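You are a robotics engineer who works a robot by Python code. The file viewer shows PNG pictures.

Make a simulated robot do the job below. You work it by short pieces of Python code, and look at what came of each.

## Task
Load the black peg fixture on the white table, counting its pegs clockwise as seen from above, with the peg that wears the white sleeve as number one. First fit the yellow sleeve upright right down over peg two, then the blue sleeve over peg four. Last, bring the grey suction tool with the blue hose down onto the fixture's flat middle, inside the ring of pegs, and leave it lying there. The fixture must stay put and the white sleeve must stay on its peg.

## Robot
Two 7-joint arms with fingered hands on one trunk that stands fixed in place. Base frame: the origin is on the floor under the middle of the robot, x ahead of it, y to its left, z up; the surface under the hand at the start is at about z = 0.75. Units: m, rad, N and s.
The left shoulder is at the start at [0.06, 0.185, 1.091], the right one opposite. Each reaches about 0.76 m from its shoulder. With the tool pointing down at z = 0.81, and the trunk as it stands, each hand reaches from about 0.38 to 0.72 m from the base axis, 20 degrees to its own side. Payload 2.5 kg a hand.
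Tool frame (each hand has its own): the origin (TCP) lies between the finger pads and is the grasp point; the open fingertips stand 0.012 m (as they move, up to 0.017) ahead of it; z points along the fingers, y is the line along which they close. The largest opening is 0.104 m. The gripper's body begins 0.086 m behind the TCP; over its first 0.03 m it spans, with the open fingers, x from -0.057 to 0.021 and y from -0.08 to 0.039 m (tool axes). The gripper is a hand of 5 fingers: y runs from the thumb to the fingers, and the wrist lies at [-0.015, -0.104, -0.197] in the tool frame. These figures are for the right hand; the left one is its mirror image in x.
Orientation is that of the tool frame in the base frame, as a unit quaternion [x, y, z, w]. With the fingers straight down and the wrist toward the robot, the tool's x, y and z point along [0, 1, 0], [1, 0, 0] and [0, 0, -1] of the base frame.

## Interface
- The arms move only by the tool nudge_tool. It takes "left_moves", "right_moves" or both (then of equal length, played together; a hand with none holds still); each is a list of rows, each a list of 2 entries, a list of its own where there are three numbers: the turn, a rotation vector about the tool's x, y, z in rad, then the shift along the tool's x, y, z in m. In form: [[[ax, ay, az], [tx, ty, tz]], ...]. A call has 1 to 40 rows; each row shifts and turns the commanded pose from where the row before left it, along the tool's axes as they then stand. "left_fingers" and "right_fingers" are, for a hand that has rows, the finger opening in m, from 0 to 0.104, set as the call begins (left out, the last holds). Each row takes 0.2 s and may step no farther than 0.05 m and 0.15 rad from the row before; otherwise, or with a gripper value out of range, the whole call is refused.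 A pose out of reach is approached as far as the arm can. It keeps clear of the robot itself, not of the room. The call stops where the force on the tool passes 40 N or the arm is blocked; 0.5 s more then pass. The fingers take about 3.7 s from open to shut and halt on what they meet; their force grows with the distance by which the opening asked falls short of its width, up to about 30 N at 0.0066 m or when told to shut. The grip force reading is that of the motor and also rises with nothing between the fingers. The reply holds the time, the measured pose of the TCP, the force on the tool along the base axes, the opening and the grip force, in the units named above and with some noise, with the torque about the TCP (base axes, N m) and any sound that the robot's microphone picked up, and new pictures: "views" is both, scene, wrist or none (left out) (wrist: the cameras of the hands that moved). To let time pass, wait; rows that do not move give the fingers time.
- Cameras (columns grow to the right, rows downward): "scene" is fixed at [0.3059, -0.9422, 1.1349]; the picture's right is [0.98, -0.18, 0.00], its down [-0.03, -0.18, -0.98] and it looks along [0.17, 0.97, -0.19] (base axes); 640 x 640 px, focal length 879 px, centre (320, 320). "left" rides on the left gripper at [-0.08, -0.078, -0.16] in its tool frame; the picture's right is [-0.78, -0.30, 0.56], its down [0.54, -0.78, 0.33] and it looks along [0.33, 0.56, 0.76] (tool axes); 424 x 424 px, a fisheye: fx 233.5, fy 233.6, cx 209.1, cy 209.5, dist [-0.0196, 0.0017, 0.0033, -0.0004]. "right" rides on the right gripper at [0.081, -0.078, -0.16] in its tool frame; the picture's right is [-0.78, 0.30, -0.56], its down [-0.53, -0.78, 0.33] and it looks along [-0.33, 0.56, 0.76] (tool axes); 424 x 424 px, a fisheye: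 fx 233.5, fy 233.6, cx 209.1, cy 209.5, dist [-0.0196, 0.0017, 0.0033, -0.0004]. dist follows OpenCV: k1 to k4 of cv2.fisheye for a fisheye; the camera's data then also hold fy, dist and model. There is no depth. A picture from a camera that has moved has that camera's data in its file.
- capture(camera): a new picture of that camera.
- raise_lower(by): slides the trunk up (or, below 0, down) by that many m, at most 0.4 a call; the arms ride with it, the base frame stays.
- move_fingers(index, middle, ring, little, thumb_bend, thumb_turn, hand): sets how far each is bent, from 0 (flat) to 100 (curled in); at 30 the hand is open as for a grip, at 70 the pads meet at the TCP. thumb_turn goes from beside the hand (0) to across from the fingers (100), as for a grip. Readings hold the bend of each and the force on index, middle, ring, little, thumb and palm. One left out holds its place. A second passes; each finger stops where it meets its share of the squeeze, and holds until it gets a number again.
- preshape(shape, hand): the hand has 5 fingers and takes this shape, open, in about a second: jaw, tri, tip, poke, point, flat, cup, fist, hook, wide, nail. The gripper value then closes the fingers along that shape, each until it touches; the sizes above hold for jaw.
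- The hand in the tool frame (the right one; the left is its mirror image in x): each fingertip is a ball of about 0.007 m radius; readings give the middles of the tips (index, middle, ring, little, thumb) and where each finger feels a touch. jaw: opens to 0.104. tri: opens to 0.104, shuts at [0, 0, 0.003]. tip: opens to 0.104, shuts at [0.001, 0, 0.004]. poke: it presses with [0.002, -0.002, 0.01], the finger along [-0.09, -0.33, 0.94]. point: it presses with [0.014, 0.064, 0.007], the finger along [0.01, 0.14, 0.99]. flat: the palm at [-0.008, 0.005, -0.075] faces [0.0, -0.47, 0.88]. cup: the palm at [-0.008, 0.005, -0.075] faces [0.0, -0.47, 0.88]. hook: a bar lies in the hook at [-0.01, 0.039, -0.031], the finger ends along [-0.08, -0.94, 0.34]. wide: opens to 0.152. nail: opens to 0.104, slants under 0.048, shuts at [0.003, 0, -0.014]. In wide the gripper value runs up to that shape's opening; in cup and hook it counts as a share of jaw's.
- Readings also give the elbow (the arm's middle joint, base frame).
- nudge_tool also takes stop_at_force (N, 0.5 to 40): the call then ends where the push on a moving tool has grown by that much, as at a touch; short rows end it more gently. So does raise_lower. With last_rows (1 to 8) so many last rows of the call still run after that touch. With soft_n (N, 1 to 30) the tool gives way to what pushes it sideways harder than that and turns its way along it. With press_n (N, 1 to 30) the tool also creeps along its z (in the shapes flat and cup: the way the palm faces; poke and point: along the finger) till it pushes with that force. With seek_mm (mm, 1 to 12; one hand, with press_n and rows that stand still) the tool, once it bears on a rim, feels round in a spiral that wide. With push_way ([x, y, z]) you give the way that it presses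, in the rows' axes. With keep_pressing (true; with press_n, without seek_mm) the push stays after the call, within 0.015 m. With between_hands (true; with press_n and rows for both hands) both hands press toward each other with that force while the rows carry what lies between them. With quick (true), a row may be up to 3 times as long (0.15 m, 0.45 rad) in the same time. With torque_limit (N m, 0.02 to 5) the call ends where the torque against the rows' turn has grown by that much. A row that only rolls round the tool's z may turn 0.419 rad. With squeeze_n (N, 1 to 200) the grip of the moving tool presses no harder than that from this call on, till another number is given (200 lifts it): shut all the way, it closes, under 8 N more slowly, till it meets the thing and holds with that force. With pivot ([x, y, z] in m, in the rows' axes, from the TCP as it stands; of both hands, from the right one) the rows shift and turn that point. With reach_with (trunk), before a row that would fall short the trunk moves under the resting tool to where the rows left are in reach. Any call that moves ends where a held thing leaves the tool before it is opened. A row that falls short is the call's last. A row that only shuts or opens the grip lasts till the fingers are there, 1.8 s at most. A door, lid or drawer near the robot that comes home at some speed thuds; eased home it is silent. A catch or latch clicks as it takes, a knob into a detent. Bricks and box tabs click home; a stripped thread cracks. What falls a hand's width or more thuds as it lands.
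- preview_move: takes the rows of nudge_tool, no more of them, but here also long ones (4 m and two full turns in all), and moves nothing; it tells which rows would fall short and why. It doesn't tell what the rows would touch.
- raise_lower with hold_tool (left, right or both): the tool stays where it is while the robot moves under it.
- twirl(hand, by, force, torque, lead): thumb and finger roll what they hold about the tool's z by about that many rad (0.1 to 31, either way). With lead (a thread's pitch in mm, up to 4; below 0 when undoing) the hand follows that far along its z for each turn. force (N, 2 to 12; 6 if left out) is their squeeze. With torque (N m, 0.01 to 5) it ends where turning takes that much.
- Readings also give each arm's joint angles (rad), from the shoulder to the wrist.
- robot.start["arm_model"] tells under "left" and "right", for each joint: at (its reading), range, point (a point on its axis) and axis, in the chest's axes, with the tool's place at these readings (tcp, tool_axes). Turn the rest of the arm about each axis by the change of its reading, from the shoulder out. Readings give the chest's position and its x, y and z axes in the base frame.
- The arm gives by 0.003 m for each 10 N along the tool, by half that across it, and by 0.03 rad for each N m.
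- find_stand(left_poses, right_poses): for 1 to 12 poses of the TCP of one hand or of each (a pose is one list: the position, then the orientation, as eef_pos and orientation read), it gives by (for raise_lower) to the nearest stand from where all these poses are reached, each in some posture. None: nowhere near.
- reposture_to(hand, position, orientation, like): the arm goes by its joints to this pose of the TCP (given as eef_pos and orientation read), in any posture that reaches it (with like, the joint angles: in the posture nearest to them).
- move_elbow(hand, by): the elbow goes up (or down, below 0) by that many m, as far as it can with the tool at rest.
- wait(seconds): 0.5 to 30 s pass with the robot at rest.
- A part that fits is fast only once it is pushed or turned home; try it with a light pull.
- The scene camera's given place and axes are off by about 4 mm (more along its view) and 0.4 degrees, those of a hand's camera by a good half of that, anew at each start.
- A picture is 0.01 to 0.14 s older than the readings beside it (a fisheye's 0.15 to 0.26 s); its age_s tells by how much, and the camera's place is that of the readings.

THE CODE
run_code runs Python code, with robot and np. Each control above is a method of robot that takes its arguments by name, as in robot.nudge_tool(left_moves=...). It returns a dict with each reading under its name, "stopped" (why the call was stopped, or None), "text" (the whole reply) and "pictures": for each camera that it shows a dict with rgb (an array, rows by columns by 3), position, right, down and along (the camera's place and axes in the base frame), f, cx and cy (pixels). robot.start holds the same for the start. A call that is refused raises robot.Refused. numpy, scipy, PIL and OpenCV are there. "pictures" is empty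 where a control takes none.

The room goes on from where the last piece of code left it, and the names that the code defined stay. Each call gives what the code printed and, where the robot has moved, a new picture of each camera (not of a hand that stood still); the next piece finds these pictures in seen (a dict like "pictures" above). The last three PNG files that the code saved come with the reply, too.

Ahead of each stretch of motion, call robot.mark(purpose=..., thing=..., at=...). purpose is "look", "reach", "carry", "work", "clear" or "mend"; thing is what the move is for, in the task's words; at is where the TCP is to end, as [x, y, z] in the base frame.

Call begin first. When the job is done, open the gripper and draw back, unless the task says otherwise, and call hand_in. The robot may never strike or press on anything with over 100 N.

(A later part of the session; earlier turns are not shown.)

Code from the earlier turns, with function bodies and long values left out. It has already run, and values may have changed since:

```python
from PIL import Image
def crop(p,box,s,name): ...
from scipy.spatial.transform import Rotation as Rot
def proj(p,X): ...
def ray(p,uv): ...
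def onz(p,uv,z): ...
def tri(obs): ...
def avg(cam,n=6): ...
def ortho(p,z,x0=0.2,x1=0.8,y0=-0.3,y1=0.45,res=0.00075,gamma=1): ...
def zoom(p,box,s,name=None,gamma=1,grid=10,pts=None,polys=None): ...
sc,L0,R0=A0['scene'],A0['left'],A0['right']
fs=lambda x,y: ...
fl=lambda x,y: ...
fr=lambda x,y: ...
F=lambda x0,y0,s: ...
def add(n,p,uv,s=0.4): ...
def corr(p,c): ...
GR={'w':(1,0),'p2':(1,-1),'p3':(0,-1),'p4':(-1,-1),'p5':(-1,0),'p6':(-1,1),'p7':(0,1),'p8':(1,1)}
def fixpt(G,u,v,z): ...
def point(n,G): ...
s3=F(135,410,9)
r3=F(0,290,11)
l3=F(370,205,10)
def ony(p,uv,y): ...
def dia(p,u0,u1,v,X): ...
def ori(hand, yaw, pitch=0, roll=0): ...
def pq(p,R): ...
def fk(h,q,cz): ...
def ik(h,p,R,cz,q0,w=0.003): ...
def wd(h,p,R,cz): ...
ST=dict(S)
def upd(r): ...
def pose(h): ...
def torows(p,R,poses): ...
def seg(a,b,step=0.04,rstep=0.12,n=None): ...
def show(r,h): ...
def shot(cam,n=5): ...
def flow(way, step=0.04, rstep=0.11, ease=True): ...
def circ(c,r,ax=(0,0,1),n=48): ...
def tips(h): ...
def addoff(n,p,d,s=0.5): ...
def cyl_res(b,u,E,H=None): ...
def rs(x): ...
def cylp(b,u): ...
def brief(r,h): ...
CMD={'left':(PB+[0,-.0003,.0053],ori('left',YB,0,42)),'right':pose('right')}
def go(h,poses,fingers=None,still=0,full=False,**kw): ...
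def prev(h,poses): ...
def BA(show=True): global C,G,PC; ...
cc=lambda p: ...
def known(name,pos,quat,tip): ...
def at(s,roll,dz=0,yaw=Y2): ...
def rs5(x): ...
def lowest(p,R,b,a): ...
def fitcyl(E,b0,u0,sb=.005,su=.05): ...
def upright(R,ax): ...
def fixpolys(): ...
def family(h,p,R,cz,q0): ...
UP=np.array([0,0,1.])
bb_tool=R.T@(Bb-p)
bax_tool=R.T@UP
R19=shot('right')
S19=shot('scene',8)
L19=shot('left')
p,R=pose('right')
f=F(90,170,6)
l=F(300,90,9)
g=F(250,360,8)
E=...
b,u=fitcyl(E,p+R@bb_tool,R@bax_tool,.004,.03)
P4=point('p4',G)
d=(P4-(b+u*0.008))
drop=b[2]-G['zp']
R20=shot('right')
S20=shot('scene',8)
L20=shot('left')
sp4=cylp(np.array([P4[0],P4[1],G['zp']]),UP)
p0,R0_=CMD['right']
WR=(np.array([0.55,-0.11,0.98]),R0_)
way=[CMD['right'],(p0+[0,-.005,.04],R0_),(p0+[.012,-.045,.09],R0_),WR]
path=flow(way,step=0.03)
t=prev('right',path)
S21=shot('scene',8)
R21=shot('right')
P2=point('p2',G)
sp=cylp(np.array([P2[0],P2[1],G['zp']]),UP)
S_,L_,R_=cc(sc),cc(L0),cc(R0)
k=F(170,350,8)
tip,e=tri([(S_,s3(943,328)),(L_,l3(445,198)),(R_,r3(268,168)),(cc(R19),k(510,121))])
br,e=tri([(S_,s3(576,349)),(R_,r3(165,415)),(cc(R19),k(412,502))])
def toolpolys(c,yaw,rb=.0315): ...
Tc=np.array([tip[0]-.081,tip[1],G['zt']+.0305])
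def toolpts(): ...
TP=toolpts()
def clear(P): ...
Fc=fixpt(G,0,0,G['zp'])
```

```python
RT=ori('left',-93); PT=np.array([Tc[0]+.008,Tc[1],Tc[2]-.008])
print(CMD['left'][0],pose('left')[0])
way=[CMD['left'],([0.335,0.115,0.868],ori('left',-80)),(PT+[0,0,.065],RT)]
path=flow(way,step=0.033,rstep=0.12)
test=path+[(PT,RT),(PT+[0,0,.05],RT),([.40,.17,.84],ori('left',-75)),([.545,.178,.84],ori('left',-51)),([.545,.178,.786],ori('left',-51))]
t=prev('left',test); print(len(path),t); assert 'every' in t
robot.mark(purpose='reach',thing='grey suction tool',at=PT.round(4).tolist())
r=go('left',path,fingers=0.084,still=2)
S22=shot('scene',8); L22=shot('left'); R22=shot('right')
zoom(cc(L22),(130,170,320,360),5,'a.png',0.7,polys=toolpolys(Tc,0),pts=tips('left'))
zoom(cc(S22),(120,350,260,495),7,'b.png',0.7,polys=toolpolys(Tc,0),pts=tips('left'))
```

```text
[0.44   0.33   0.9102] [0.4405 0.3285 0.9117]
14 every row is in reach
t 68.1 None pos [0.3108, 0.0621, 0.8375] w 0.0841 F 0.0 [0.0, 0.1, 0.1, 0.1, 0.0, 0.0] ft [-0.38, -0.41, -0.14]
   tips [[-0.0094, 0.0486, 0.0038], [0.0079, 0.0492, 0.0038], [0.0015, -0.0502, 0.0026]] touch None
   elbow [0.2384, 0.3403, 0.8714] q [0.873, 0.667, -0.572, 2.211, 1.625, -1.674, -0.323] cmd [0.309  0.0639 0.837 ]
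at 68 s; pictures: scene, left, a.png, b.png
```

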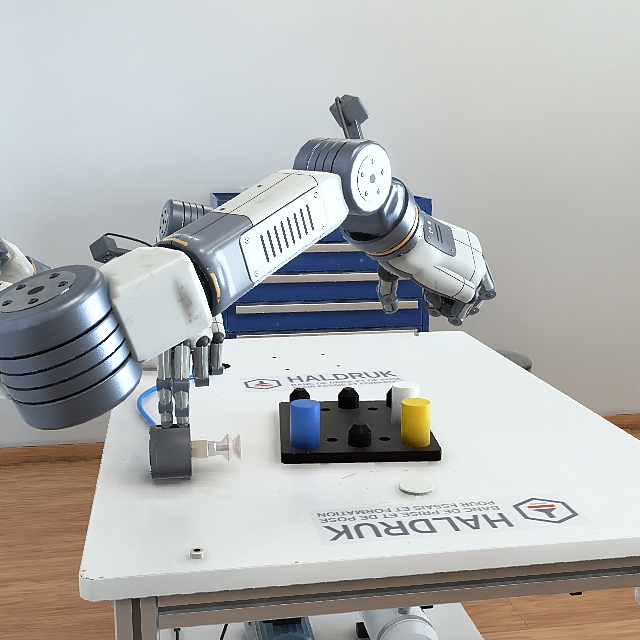

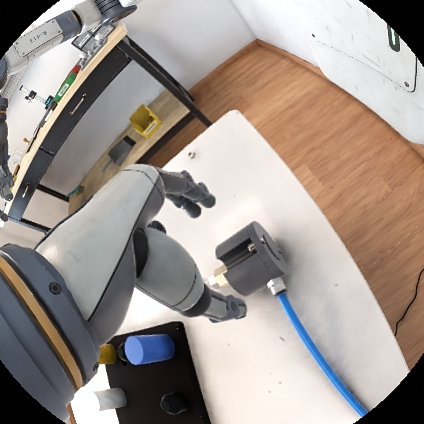

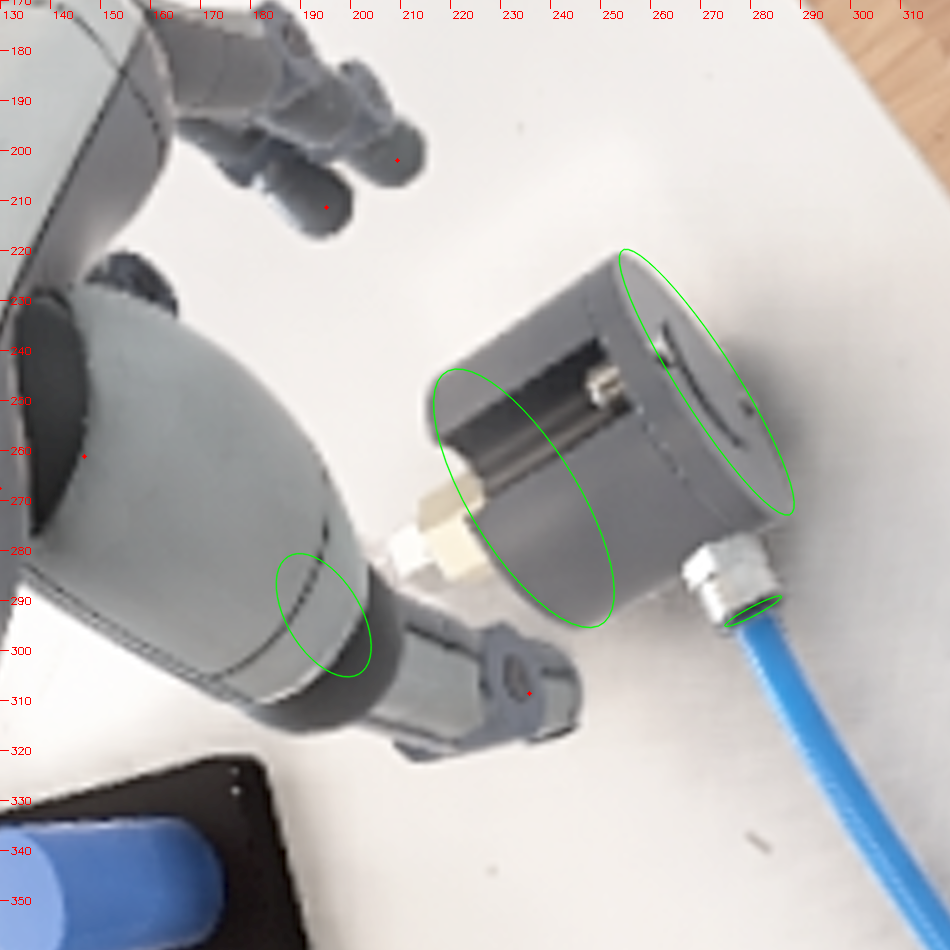

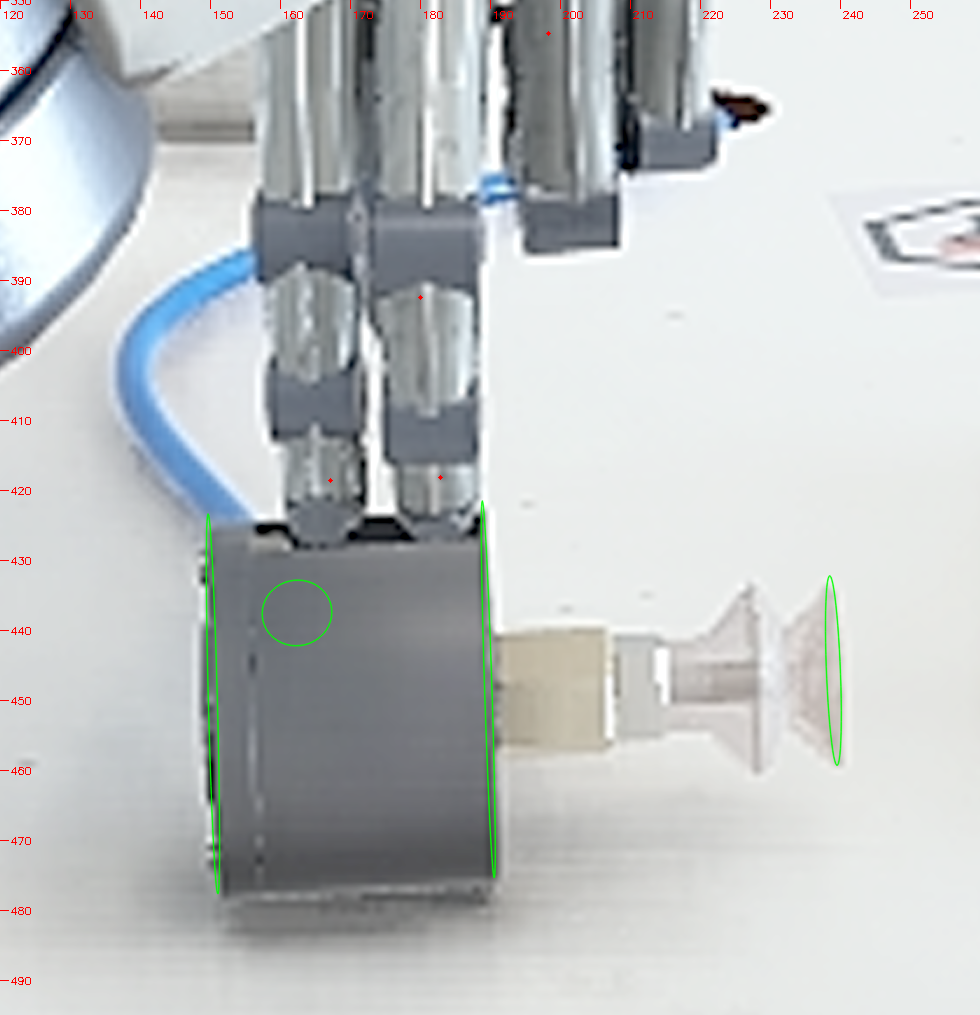

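```python
PT2=PT+[-0.0003,0.001,0]
r=go('left',flow([CMD['left'],(PT2,RT)],step=0.016),fingers=0.080,still=2)
assert r['stopped'] is None and max(ST['left_finger forces'])<0.6
r=go('left',[],fingers=0.052,still=1,squeeze_n=5)
for i in range(3):
    if ST['left_finger forces'][4]>4: break
    r=go('left',[],still=2)
S23=shot('scene',8); L23=shot('left')
zoom(cc(L23),(140,170,300,330),6,'a.png',0.7,polys=toolpolys(Tc,0),pts=tips('left'))
zoom(cc(S23),(120,380,260,495),7,'b.png',0.7,polys=toolpolys(Tc,0),pts=tips('left'))
```

```text
t 70.0 None pos [0.3091, 0.0627, 0.7735] w 0.0798 F 0.2 [0.0, 0.0, 0.0, 0.1, 0.1, 0.0] ft [0.09, 0.0, -0.22]
   tips [[-0.0093, 0.0467, 0.0046], [0.0078, 0.0472, 0.0043], [0.0004, -0.0479, 0.0029]] touch None
   elbow [0.1997, 0.3548, 0.8444] q [0.668, 0.726, -0.625, 2.218, 1.477, -1.546, -0.476] cmd [0.3087 0.0649 0.772 ]
t 71.3 None pos [0.309, 0.0626, 0.7736] w 0.0557 F 4.8 [1.5, 2.8, 0.0, 0.0, 4.3, 0.0] ft [-0.1, -0.14, 0.03]
   tips [[-0.0089, 0.035, 0.0035], [0.0071, 0.0332, 0.0043], [0.0008, -0.036, 0.0027]] touch [[-0.0099, 0.0303, 0.0009], [0.008, 0.0293, 0.0023], None, None, [0.0006, -0.0315, -0.0002]]
   elbow [0.1997, 0.3548, 0.8444] q [0.668, 0.726, -0.625, 2.218, 1.477, -1.546, -0.475] cmd [0.3087 0.0649 0.772 ]
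at 71 s; pictures: scene, left, a.png, b.png
```

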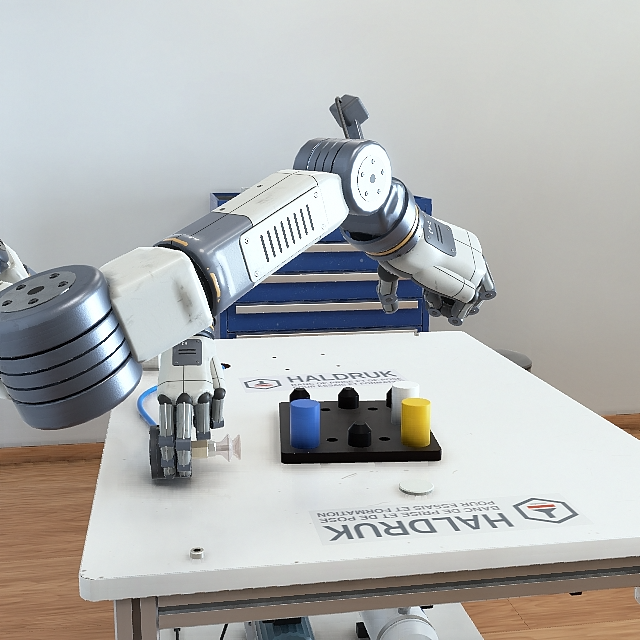

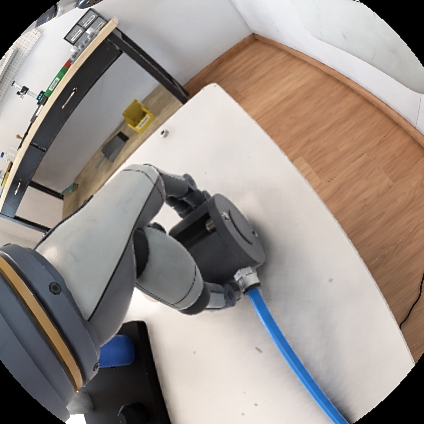

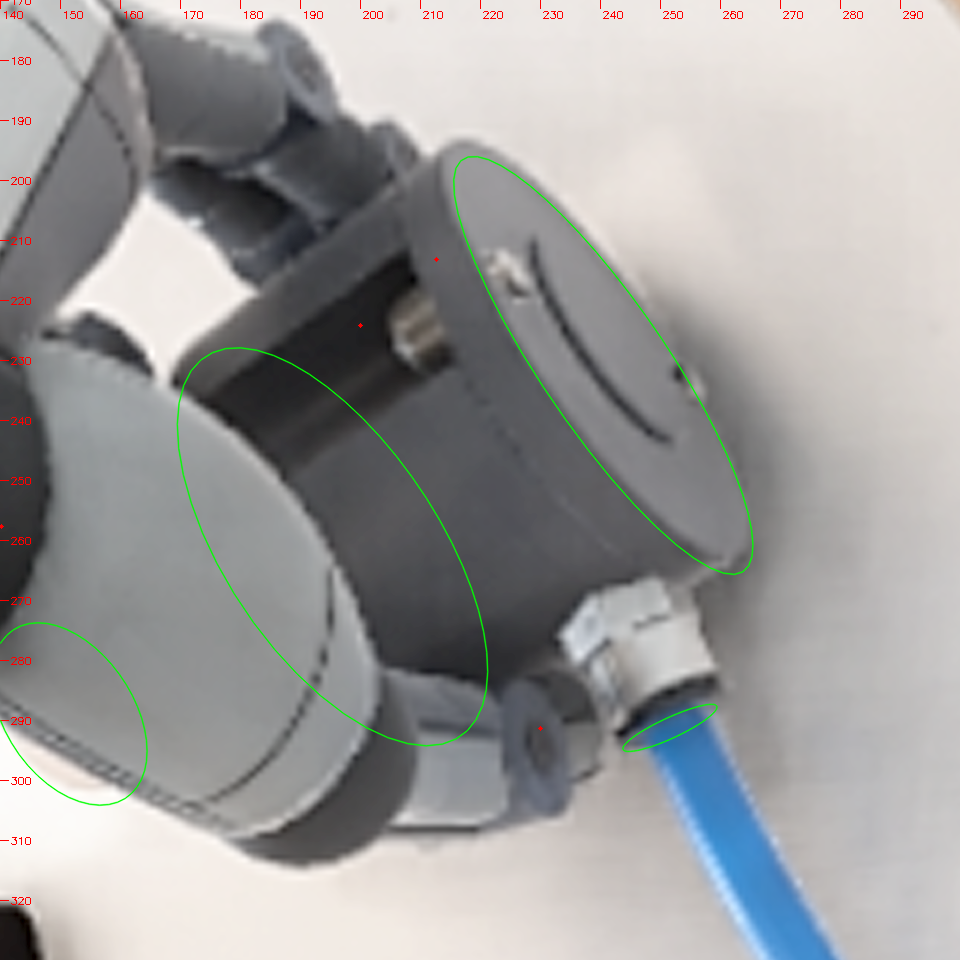

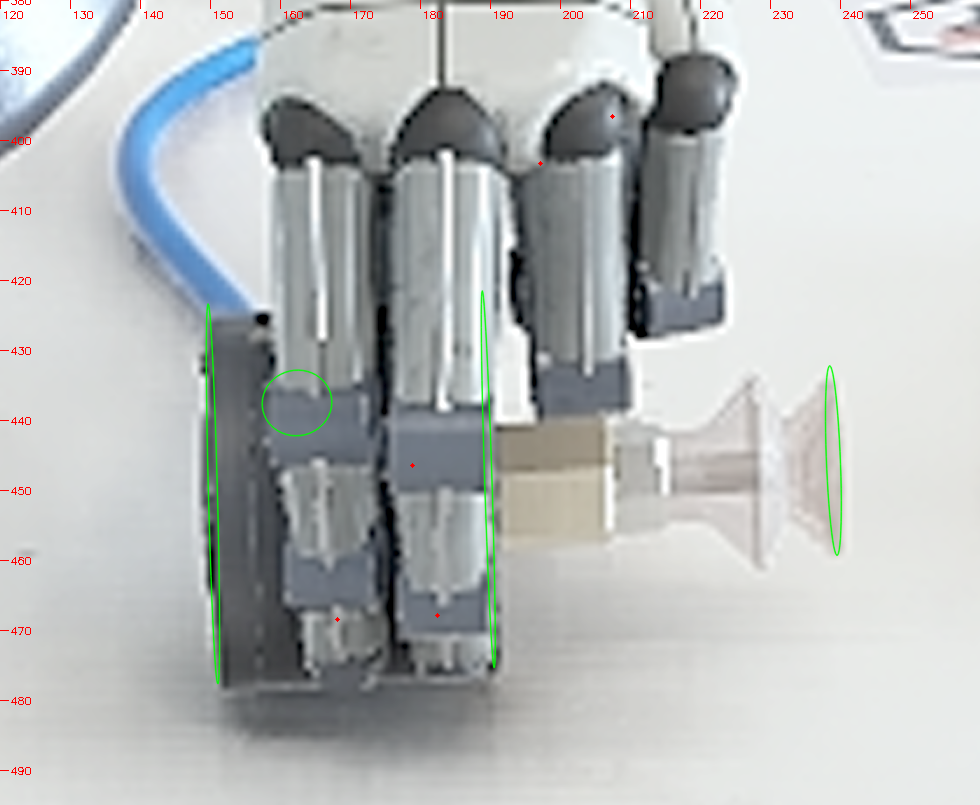

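```python
p,R=pose('left'); Tc2=Tc+[0,-.0015,0]; tc_tool=R.T@(Tc2-p); tu_tool=R.T@np.array([1.,0,0]); zgrip=p[2]
YT=43; uT=np.array([np.cos(np.radians(YT)),np.sin(np.radians(YT)),0]); RF=ori('left',-93+YT)
Cf=Fc-0.010*uT+[0,0,Tc[2]-G['zt']]; PF=Cf-RF@tc_tool; print(PF)
robot.mark(purpose='carry',thing='grey suction tool onto the middle of the fixture',at=PF.round(4).tolist())
p0=CMD['left'][0]
path=flow([CMD['left'],(p0+[.001,.002,.01],RT),([0.345,0.12,p0[2]+.022],ori('left',-78))],step=0.018,rstep=0.08)
r=go('left',path,still=2)
S24=shot('scene',8); L24=shot('left')
p,R=pose('left'); u=R@tu_tool; tp=toolpolys(p+R@tc_tool,np.arctan2(u[1],u[0]))
a=zoom(L23,(160,180,280,310),5,gamma=.7);b=zoom(L24,(160,180,280,310),5,gamma=.7);Image.fromarray(np.hstack([a,b])).save('a.png')
zoom(cc(S24),(120,350,290,480),6,'b.png',0.7,polys=tp)
```

```text
[0.54427078 0.17836266 0.78726254]
t 73.4 None pos [0.3447, 0.1174, 0.7949] w 0.0552 F 5.2 [1.8, 2.6, 0.1, 0.1, 4.5, 0.1] ft [0.32, 0.21, -1.73]
   tips [[-0.0089, 0.035, 0.0035], [0.0071, 0.0332, 0.0043], [0.0008, -0.036, 0.0027]] touch [[-0.0089, 0.0307, 0.0009], [0.0084, 0.0282, 0.0023], None, None, [0.0, -0.0307, 0.0]]
   elbow [0.184, 0.3872, 0.8668] q [0.646, 0.883, -0.464, 2.18, 1.527, -1.515, -0.398] cmd [0.345 0.12  0.794]
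at 73 s; pictures: scene, left, a.png, b.png
```

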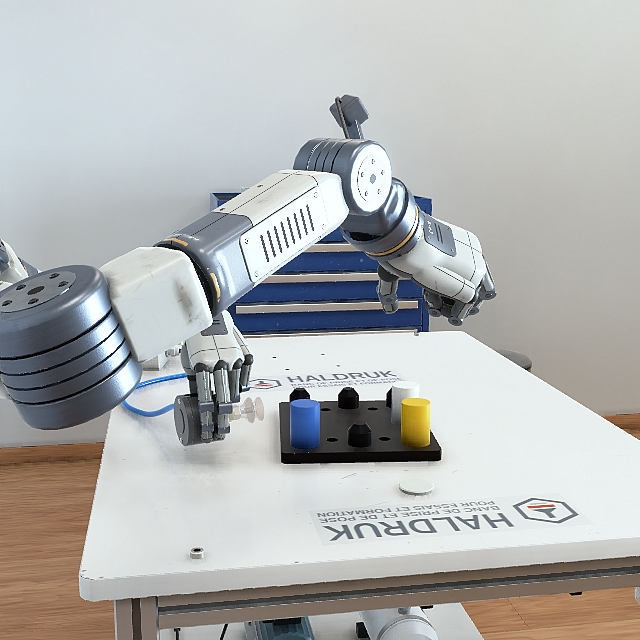

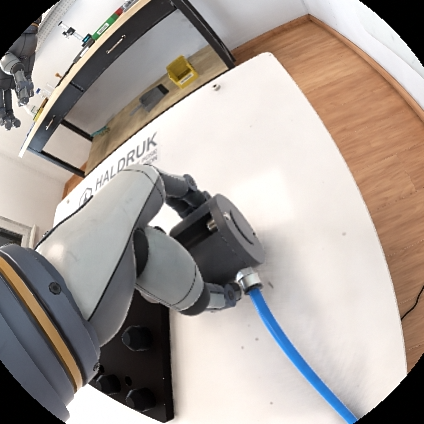

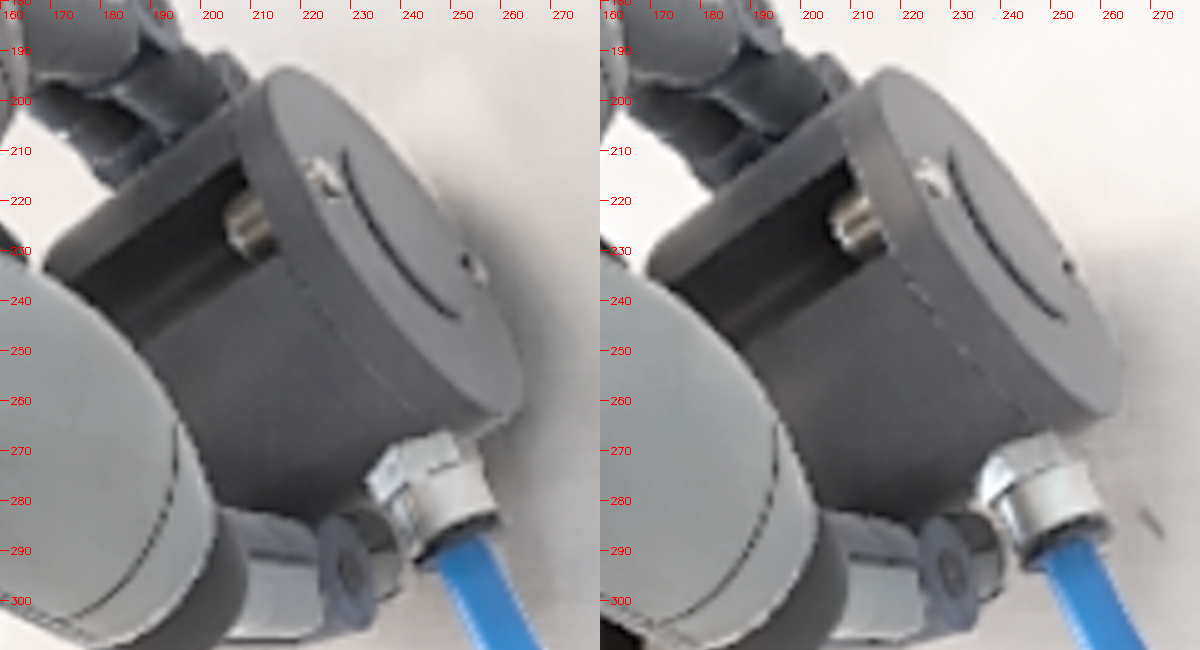

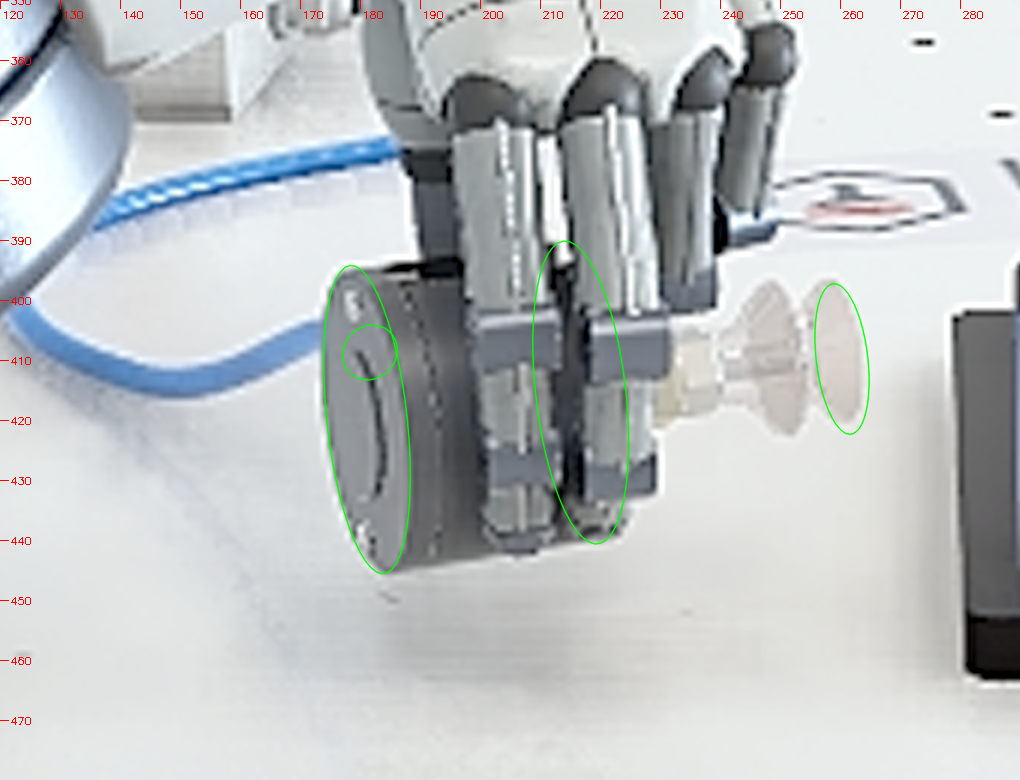

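```python
way=[CMD['left'],([0.385,0.165,0.832],ori('left',-66)),([0.46,0.192,0.846],ori('left',-56)),([PF[0]-.012,PF[1]+.004,0.840],RF),(PF+[0,0.001,.03],RF)]
path=flow(way,step=0.022,rstep=0.08)
for a,b in path:
    u=b@tu_tool; c=a+b@tc_tool-[0,0,.0305]; P=Rot.from_euler('z',np.arctan2(u[1],u[0])).apply(TP)+c
    print(round(min(clear(P).values()),3),end=' ')
t=prev('left',path+[(PF,RF)]); print(len(path),t); assert 'every' in t
r=go('left',path,still=2)
S25=shot('scene',8); L25=shot('left'); R25=shot('right')
p,R=pose('left'); u=R@tu_tool; tp=toolpolys(p+R@tc_tool,np.arctan2(u[1],u[0]))
zoom(cc(L25),(130,110,350,380),4,'a.png',0.6,polys=tp+fixpolys())
zoom(cc(S25),(200,330,450,470),4,'b.png',0.7,polys=tp)
zoom(cc(R25),(10,200,170,350),6,'c.png',0.6,polys=tp)
```

```text
0.03 0.034 0.042 0.038 0.039 0.039 0.034 0.025 0.02 0.026 0.033 0.028 0.022 0.02 14 every row is in reach
t 76.6 None pos [0.5457, 0.1778, 0.8186] w 0.0552 F 5.0 [1.8, 2.5, 0.1, 0.0, 4.5, 0.0] ft [0.23, 0.37, -1.71]
   tips [[-0.0089, 0.035, 0.0035], [0.0076, 0.033, 0.0039], [0.0008, -0.036, 0.0027]] touch [[-0.009, 0.0297, 0.0011], [0.0077, 0.0287, 0.0012], None, None, [0.0, -0.0306, 0.0002]]
   elbow [0.2653, 0.3338, 0.9021] q [1.059, 0.628, -0.586, 1.358, 1.257, -1.485, -0.45] cmd [0.5443 0.1794 0.8173]
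at 77 s; pictures: scene, left, a.png, b.png, c.png
```

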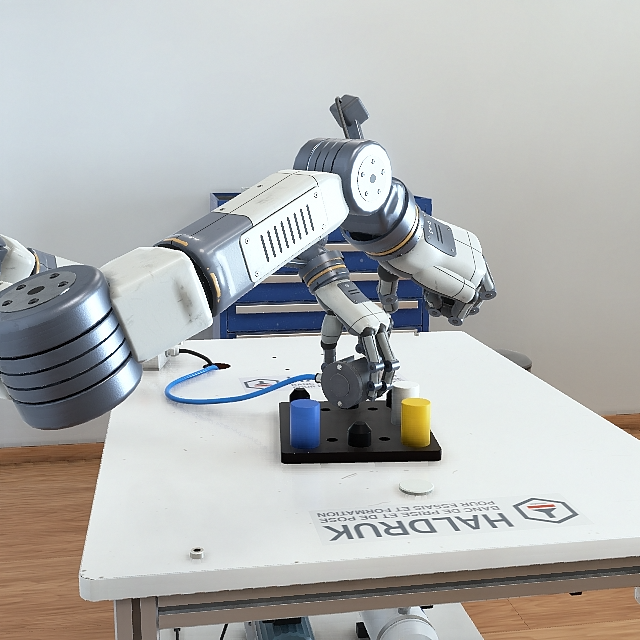

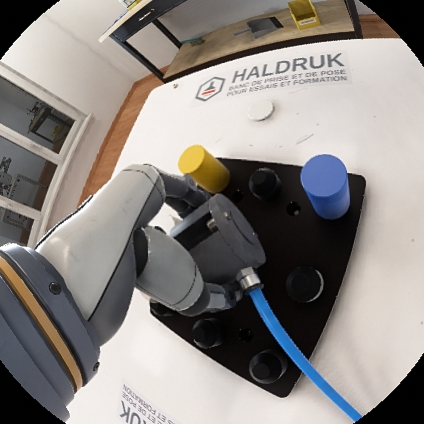

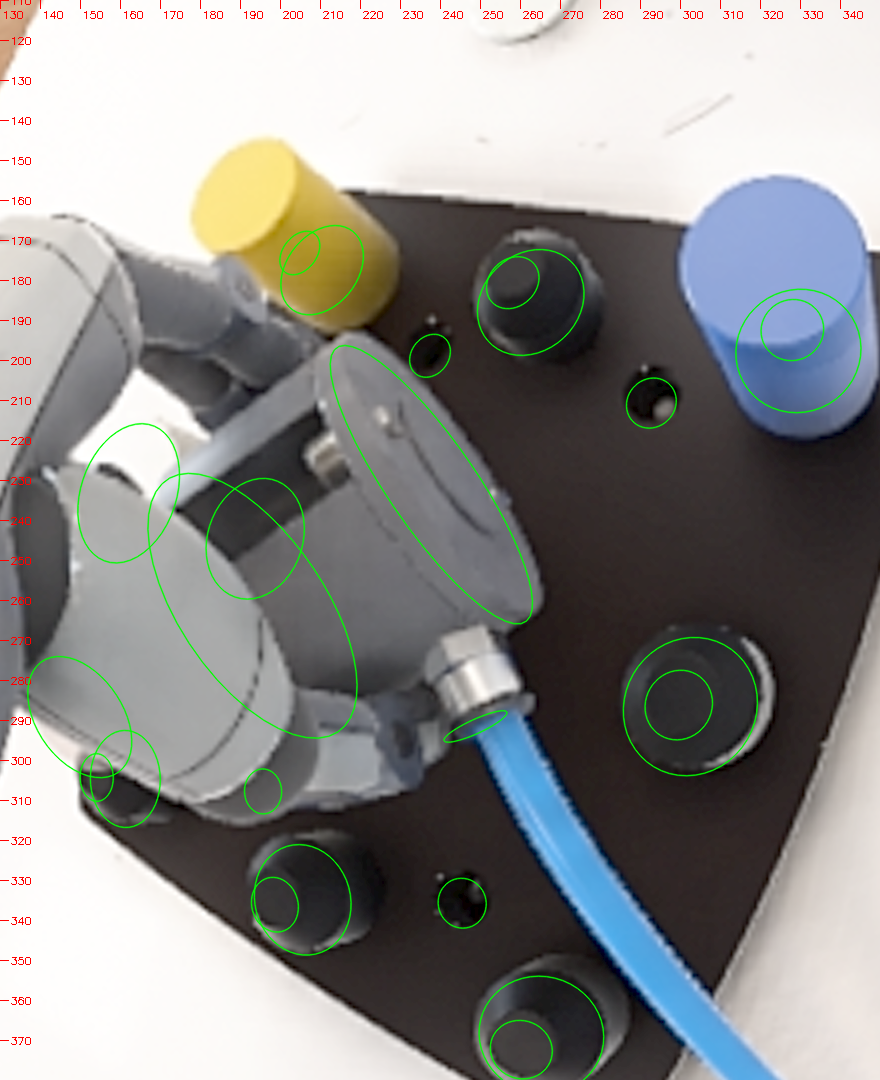

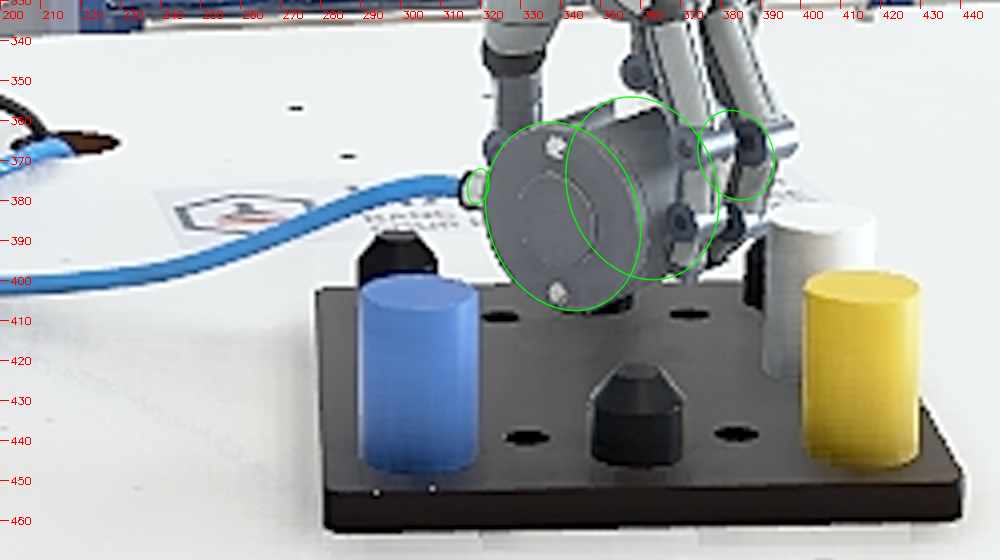

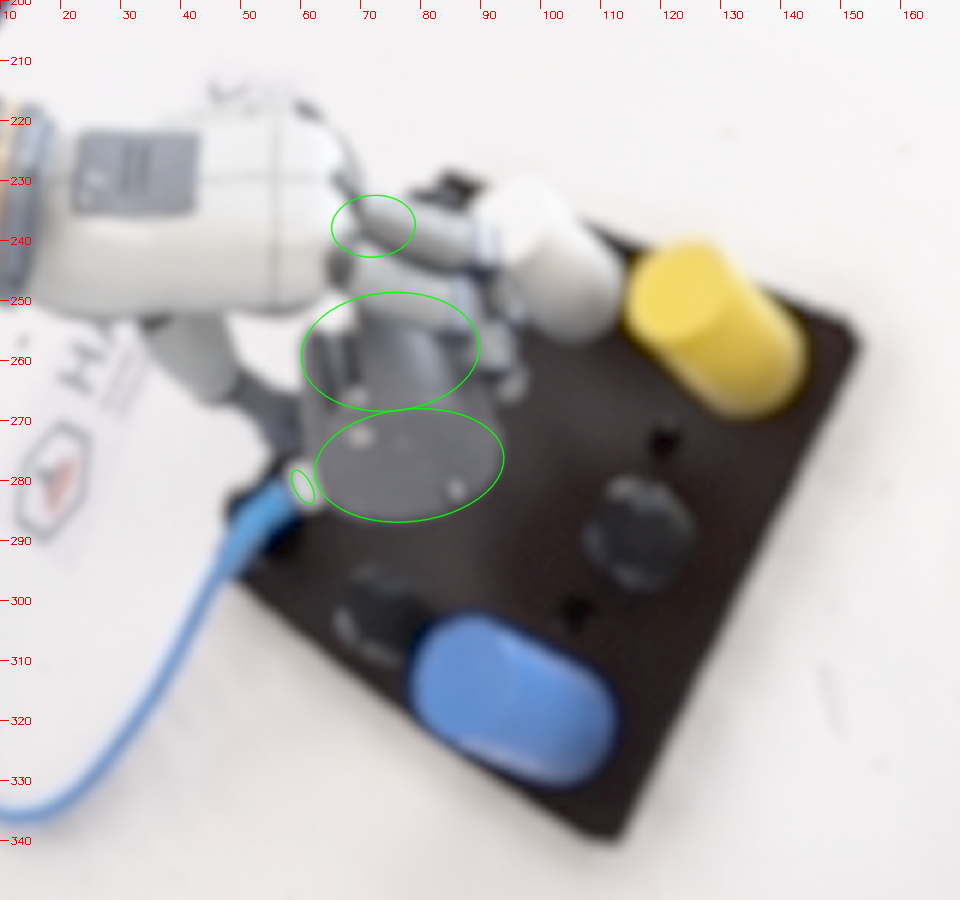

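```python
tgt=PF+[-.001,.001,-.0017]
path=seg(CMD['left'],(tgt+[0,0,.006],RF),.005)+seg((tgt+[0,0,.006],RF),(tgt,RF),.002)
r=go('left',path,stop_at_force=3,still=3)
S26=shot('scene',8)
zoom(cc(S26),(260,350,450,470),6,'b.png',0.7)
```

```text
t 79.4 None pos [0.5442, 0.1784, 0.786] w 0.0553 F 4.8 [1.7, 2.7, 0.0, 0.0, 4.5, 0.0] ft [0.65, 0.05, -1.4]
   tips [[-0.0089, 0.035, 0.0035], [0.0079, 0.0342, 0.004], [0.0008, -0.036, 0.0027]] touch [[-0.0085, 0.0298, 0.0015], [0.0083, 0.029, 0.002], None, None, [0.0005, -0.031, -0.0002]]
   elbow [0.2562, 0.3343, 0.8898] q [0.986, 0.635, -0.588, 1.365, 1.243, -1.422, -0.478] cmd [0.5433 0.1794 0.7856]
at 79 s; pictures: scene, left, b.png
```

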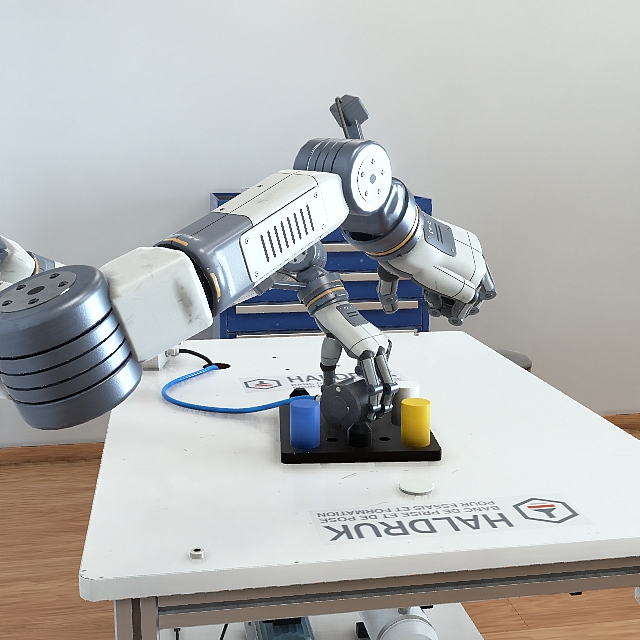

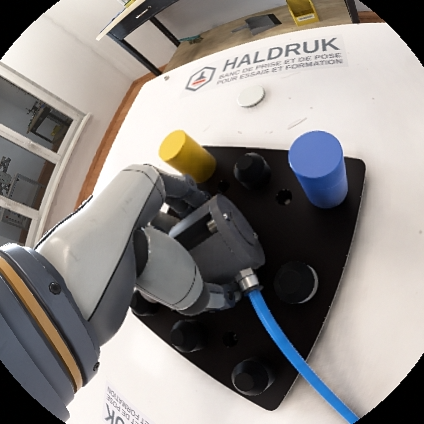

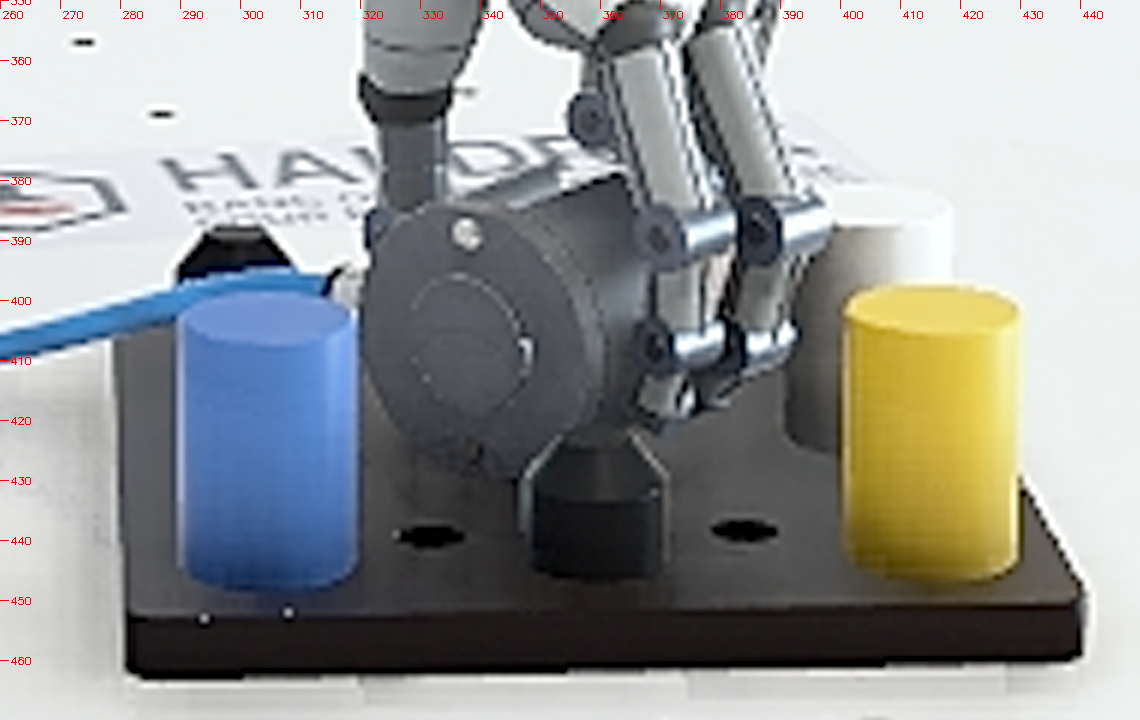

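```python
for i in range(3):
    r=go('left',[(CMD['left'][0]-[0,0,.0012],RF)],still=3)
    fz=r.get('left_mean force',r['left_ft_force'])[2]
    if fz>-0.4: break
assert fz>-0.4
L27=shot('left')
WL2=(np.array([0.49,0.29,0.95]),RF)
robot.mark(purpose='clear',thing='grey suction tool',at=WL2[0].tolist())
r=go('left',[],fingers=0.073,still=3)
L28=shot('left'); S28=shot('scene',8)
a=zoom(L27,(160,180,280,310),5,gamma=.6);b=zoom(L28,(160,180,280,310),5,gamma=.6);Image.fromarray(np.hstack([a,b])).save('a.png')
zoom(cc(S28),(260,350,450,470),6,'b.png',0.7)
```

```text
t 80.3 None pos [0.5451, 0.1776, 0.7854] w 0.0548 F 4.6 [1.8, 2.7, 0.0, 0.0, 4.8, 0.1] ft [-0.36, 0.26, -0.94]
   tips [[-0.0089, 0.035, 0.0035], [0.0088, 0.0338, 0.0039], [0.0008, -0.036, 0.0027]] touch [[-0.0094, 0.0303, 0.0009], [0.0087, 0.0296, 0.0018], None, None, [0.0004, -0.0314, 0.0002]]
   elbow [0.2543, 0.3359, 0.8878] q [0.983, 0.634, -0.588, 1.363, 1.243, -1.419, -0.48] cmd [0.5433 0.1794 0.7844]
t 81.2 None pos [0.5427, 0.179, 0.7844] w 0.0545 F 5.3 [2.0, 2.8, 0.0, 0.1, 4.2, 0.0] ft [0.79, -0.79, 1.28]
   tips [[-0.0089, 0.035, 0.0035], [0.0088, 0.0338, 0.0039], [0.0008, -0.036, 0.0027]] touch [[-0.0084, 0.0303, 0.0009], [0.0088, 0.0293, 0.001], None, None, [0.0002, -0.0299, -0.0005]]
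   elbow [0.2571, 0.3366, 0.887] q [0.979, 0.637, -0.586, 1.367, 1.244, -1.419, -0.482] cmd [0.5433 0.1794 0.7832]
t 82.6 None pos [0.5437, 0.1799, 0.7849] w 0.0728 F 0.1 [0.1, 0.0, 0.0, 0.0, 0.0, 0.0] ft [0.11, 0.06, 0.45]
   tips [[-0.0092, 0.0435, 0.0042], [0.0089, 0.0424, 0.0036], [-0.0005, -0.0434, 0.0031]] touch None
   elbow [0.2571, 0.3366, 0.887] q [0.977, 0.637, -0.588, 1.367, 1.243, -1.417, -0.482] cmd [0.5433 0.1794 0.7832]
at 83 s; pictures: scene, left, a.png, b.png
```

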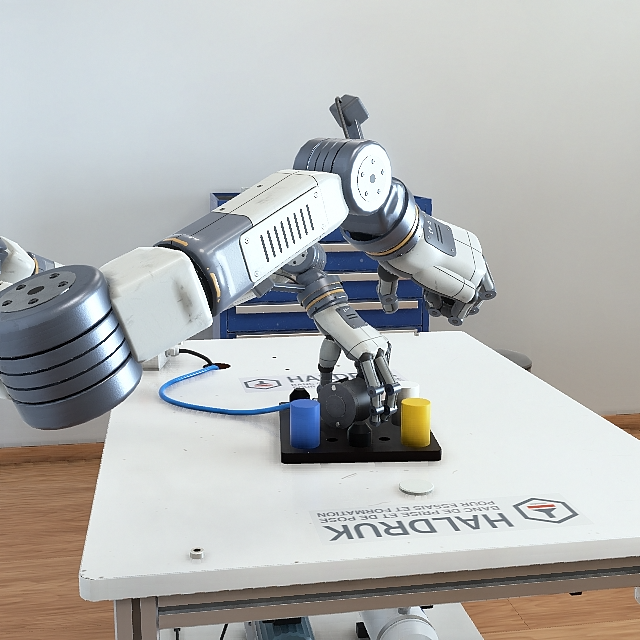

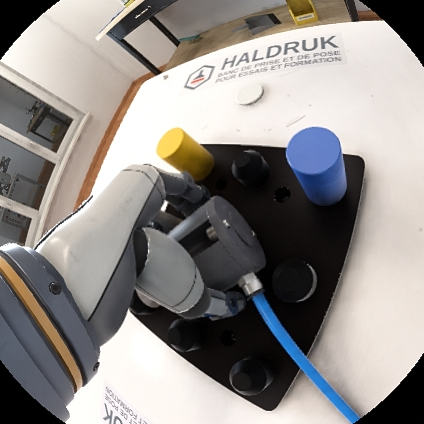

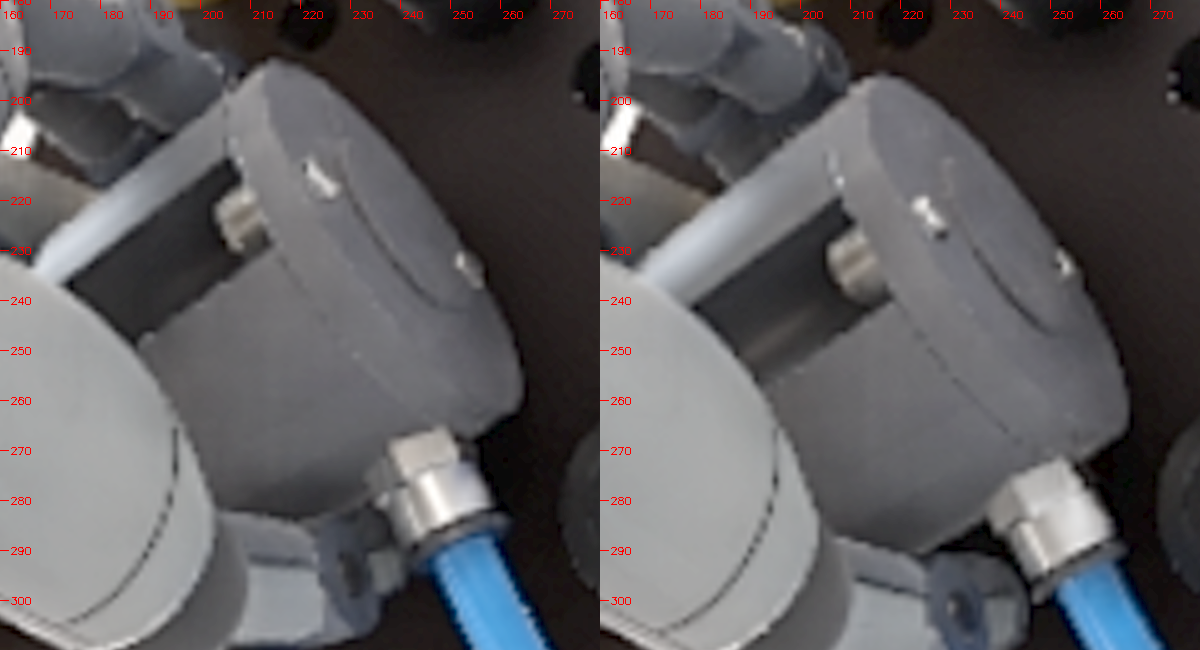

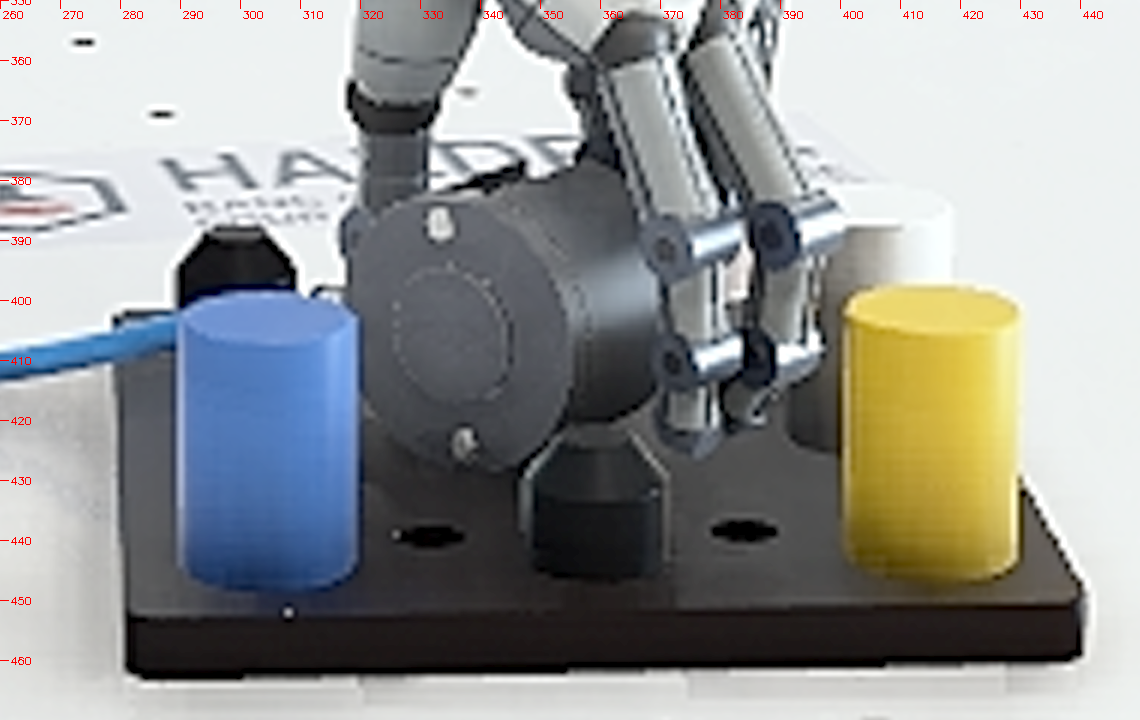

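```python
r=robot.wait(seconds=1.0); brief(r,'left')
L29=shot('left'); S29=shot('scene',8); R29=shot('right')
a=zoom(L28,(160,180,280,320),5,gamma=.6);b=zoom(L29,(160,180,280,320),5,gamma=.6);Image.fromarray(np.hstack([a,b])).save('a.png')
a=zoom(S28,(300,360,400,440),6,gamma=.6);b=zoom(S29,(300,360,400,440),6,gamma=.6);Image.fromarray(np.hstack([a,b])).save('b.png')
zoom(cc(R29),(10,200,170,350),6,'c.png',0.6,pts=tips('left'))
g=F(260,350,6); f1=F(160,180,5); f2=F(40,180,5)
for nm,S_,L_,o1,o2 in [('held',S26,L27,(g(467,234),f1(321,180)),(g(470,452),f1(466,268))),('free',S28,L28,(g(440,223),f2(929,216)),(g(463,443),f2(1064,264)))]:
    a=tri([(cc(S_),o1[0]),(cc(L_),o1[1])])[0]; b=tri([(cc(S_),o2[0]),(cc(L_),o2[1])])[0]; print(nm,a.round(4),b.round(4),((a+b)/2).round(4))
```

```text
t 83.6 None pos [0.5437, 0.1799, 0.785] w 0.0728 F 0.1 [0.1, 0.1, 0.0, 0.1, 0.0, 0.0] ft [0.03, 0.21, -0.18]
   tips [[-0.0092, 0.0435, 0.0042], [0.0089, 0.0424, 0.0036], [-0.0005, -0.0434, 0.0031]] touch None
held [0.5205 0.1576 0.8185] [0.5217 0.1573 0.7687] [0.5211 0.1575 0.7936]
free [0.5156 0.1623 0.82  ] [0.52   0.1567 0.771 ] [0.5178 0.1595 0.7955]
at 84 s; pictures: scene, a.png, b.png, c.png
```

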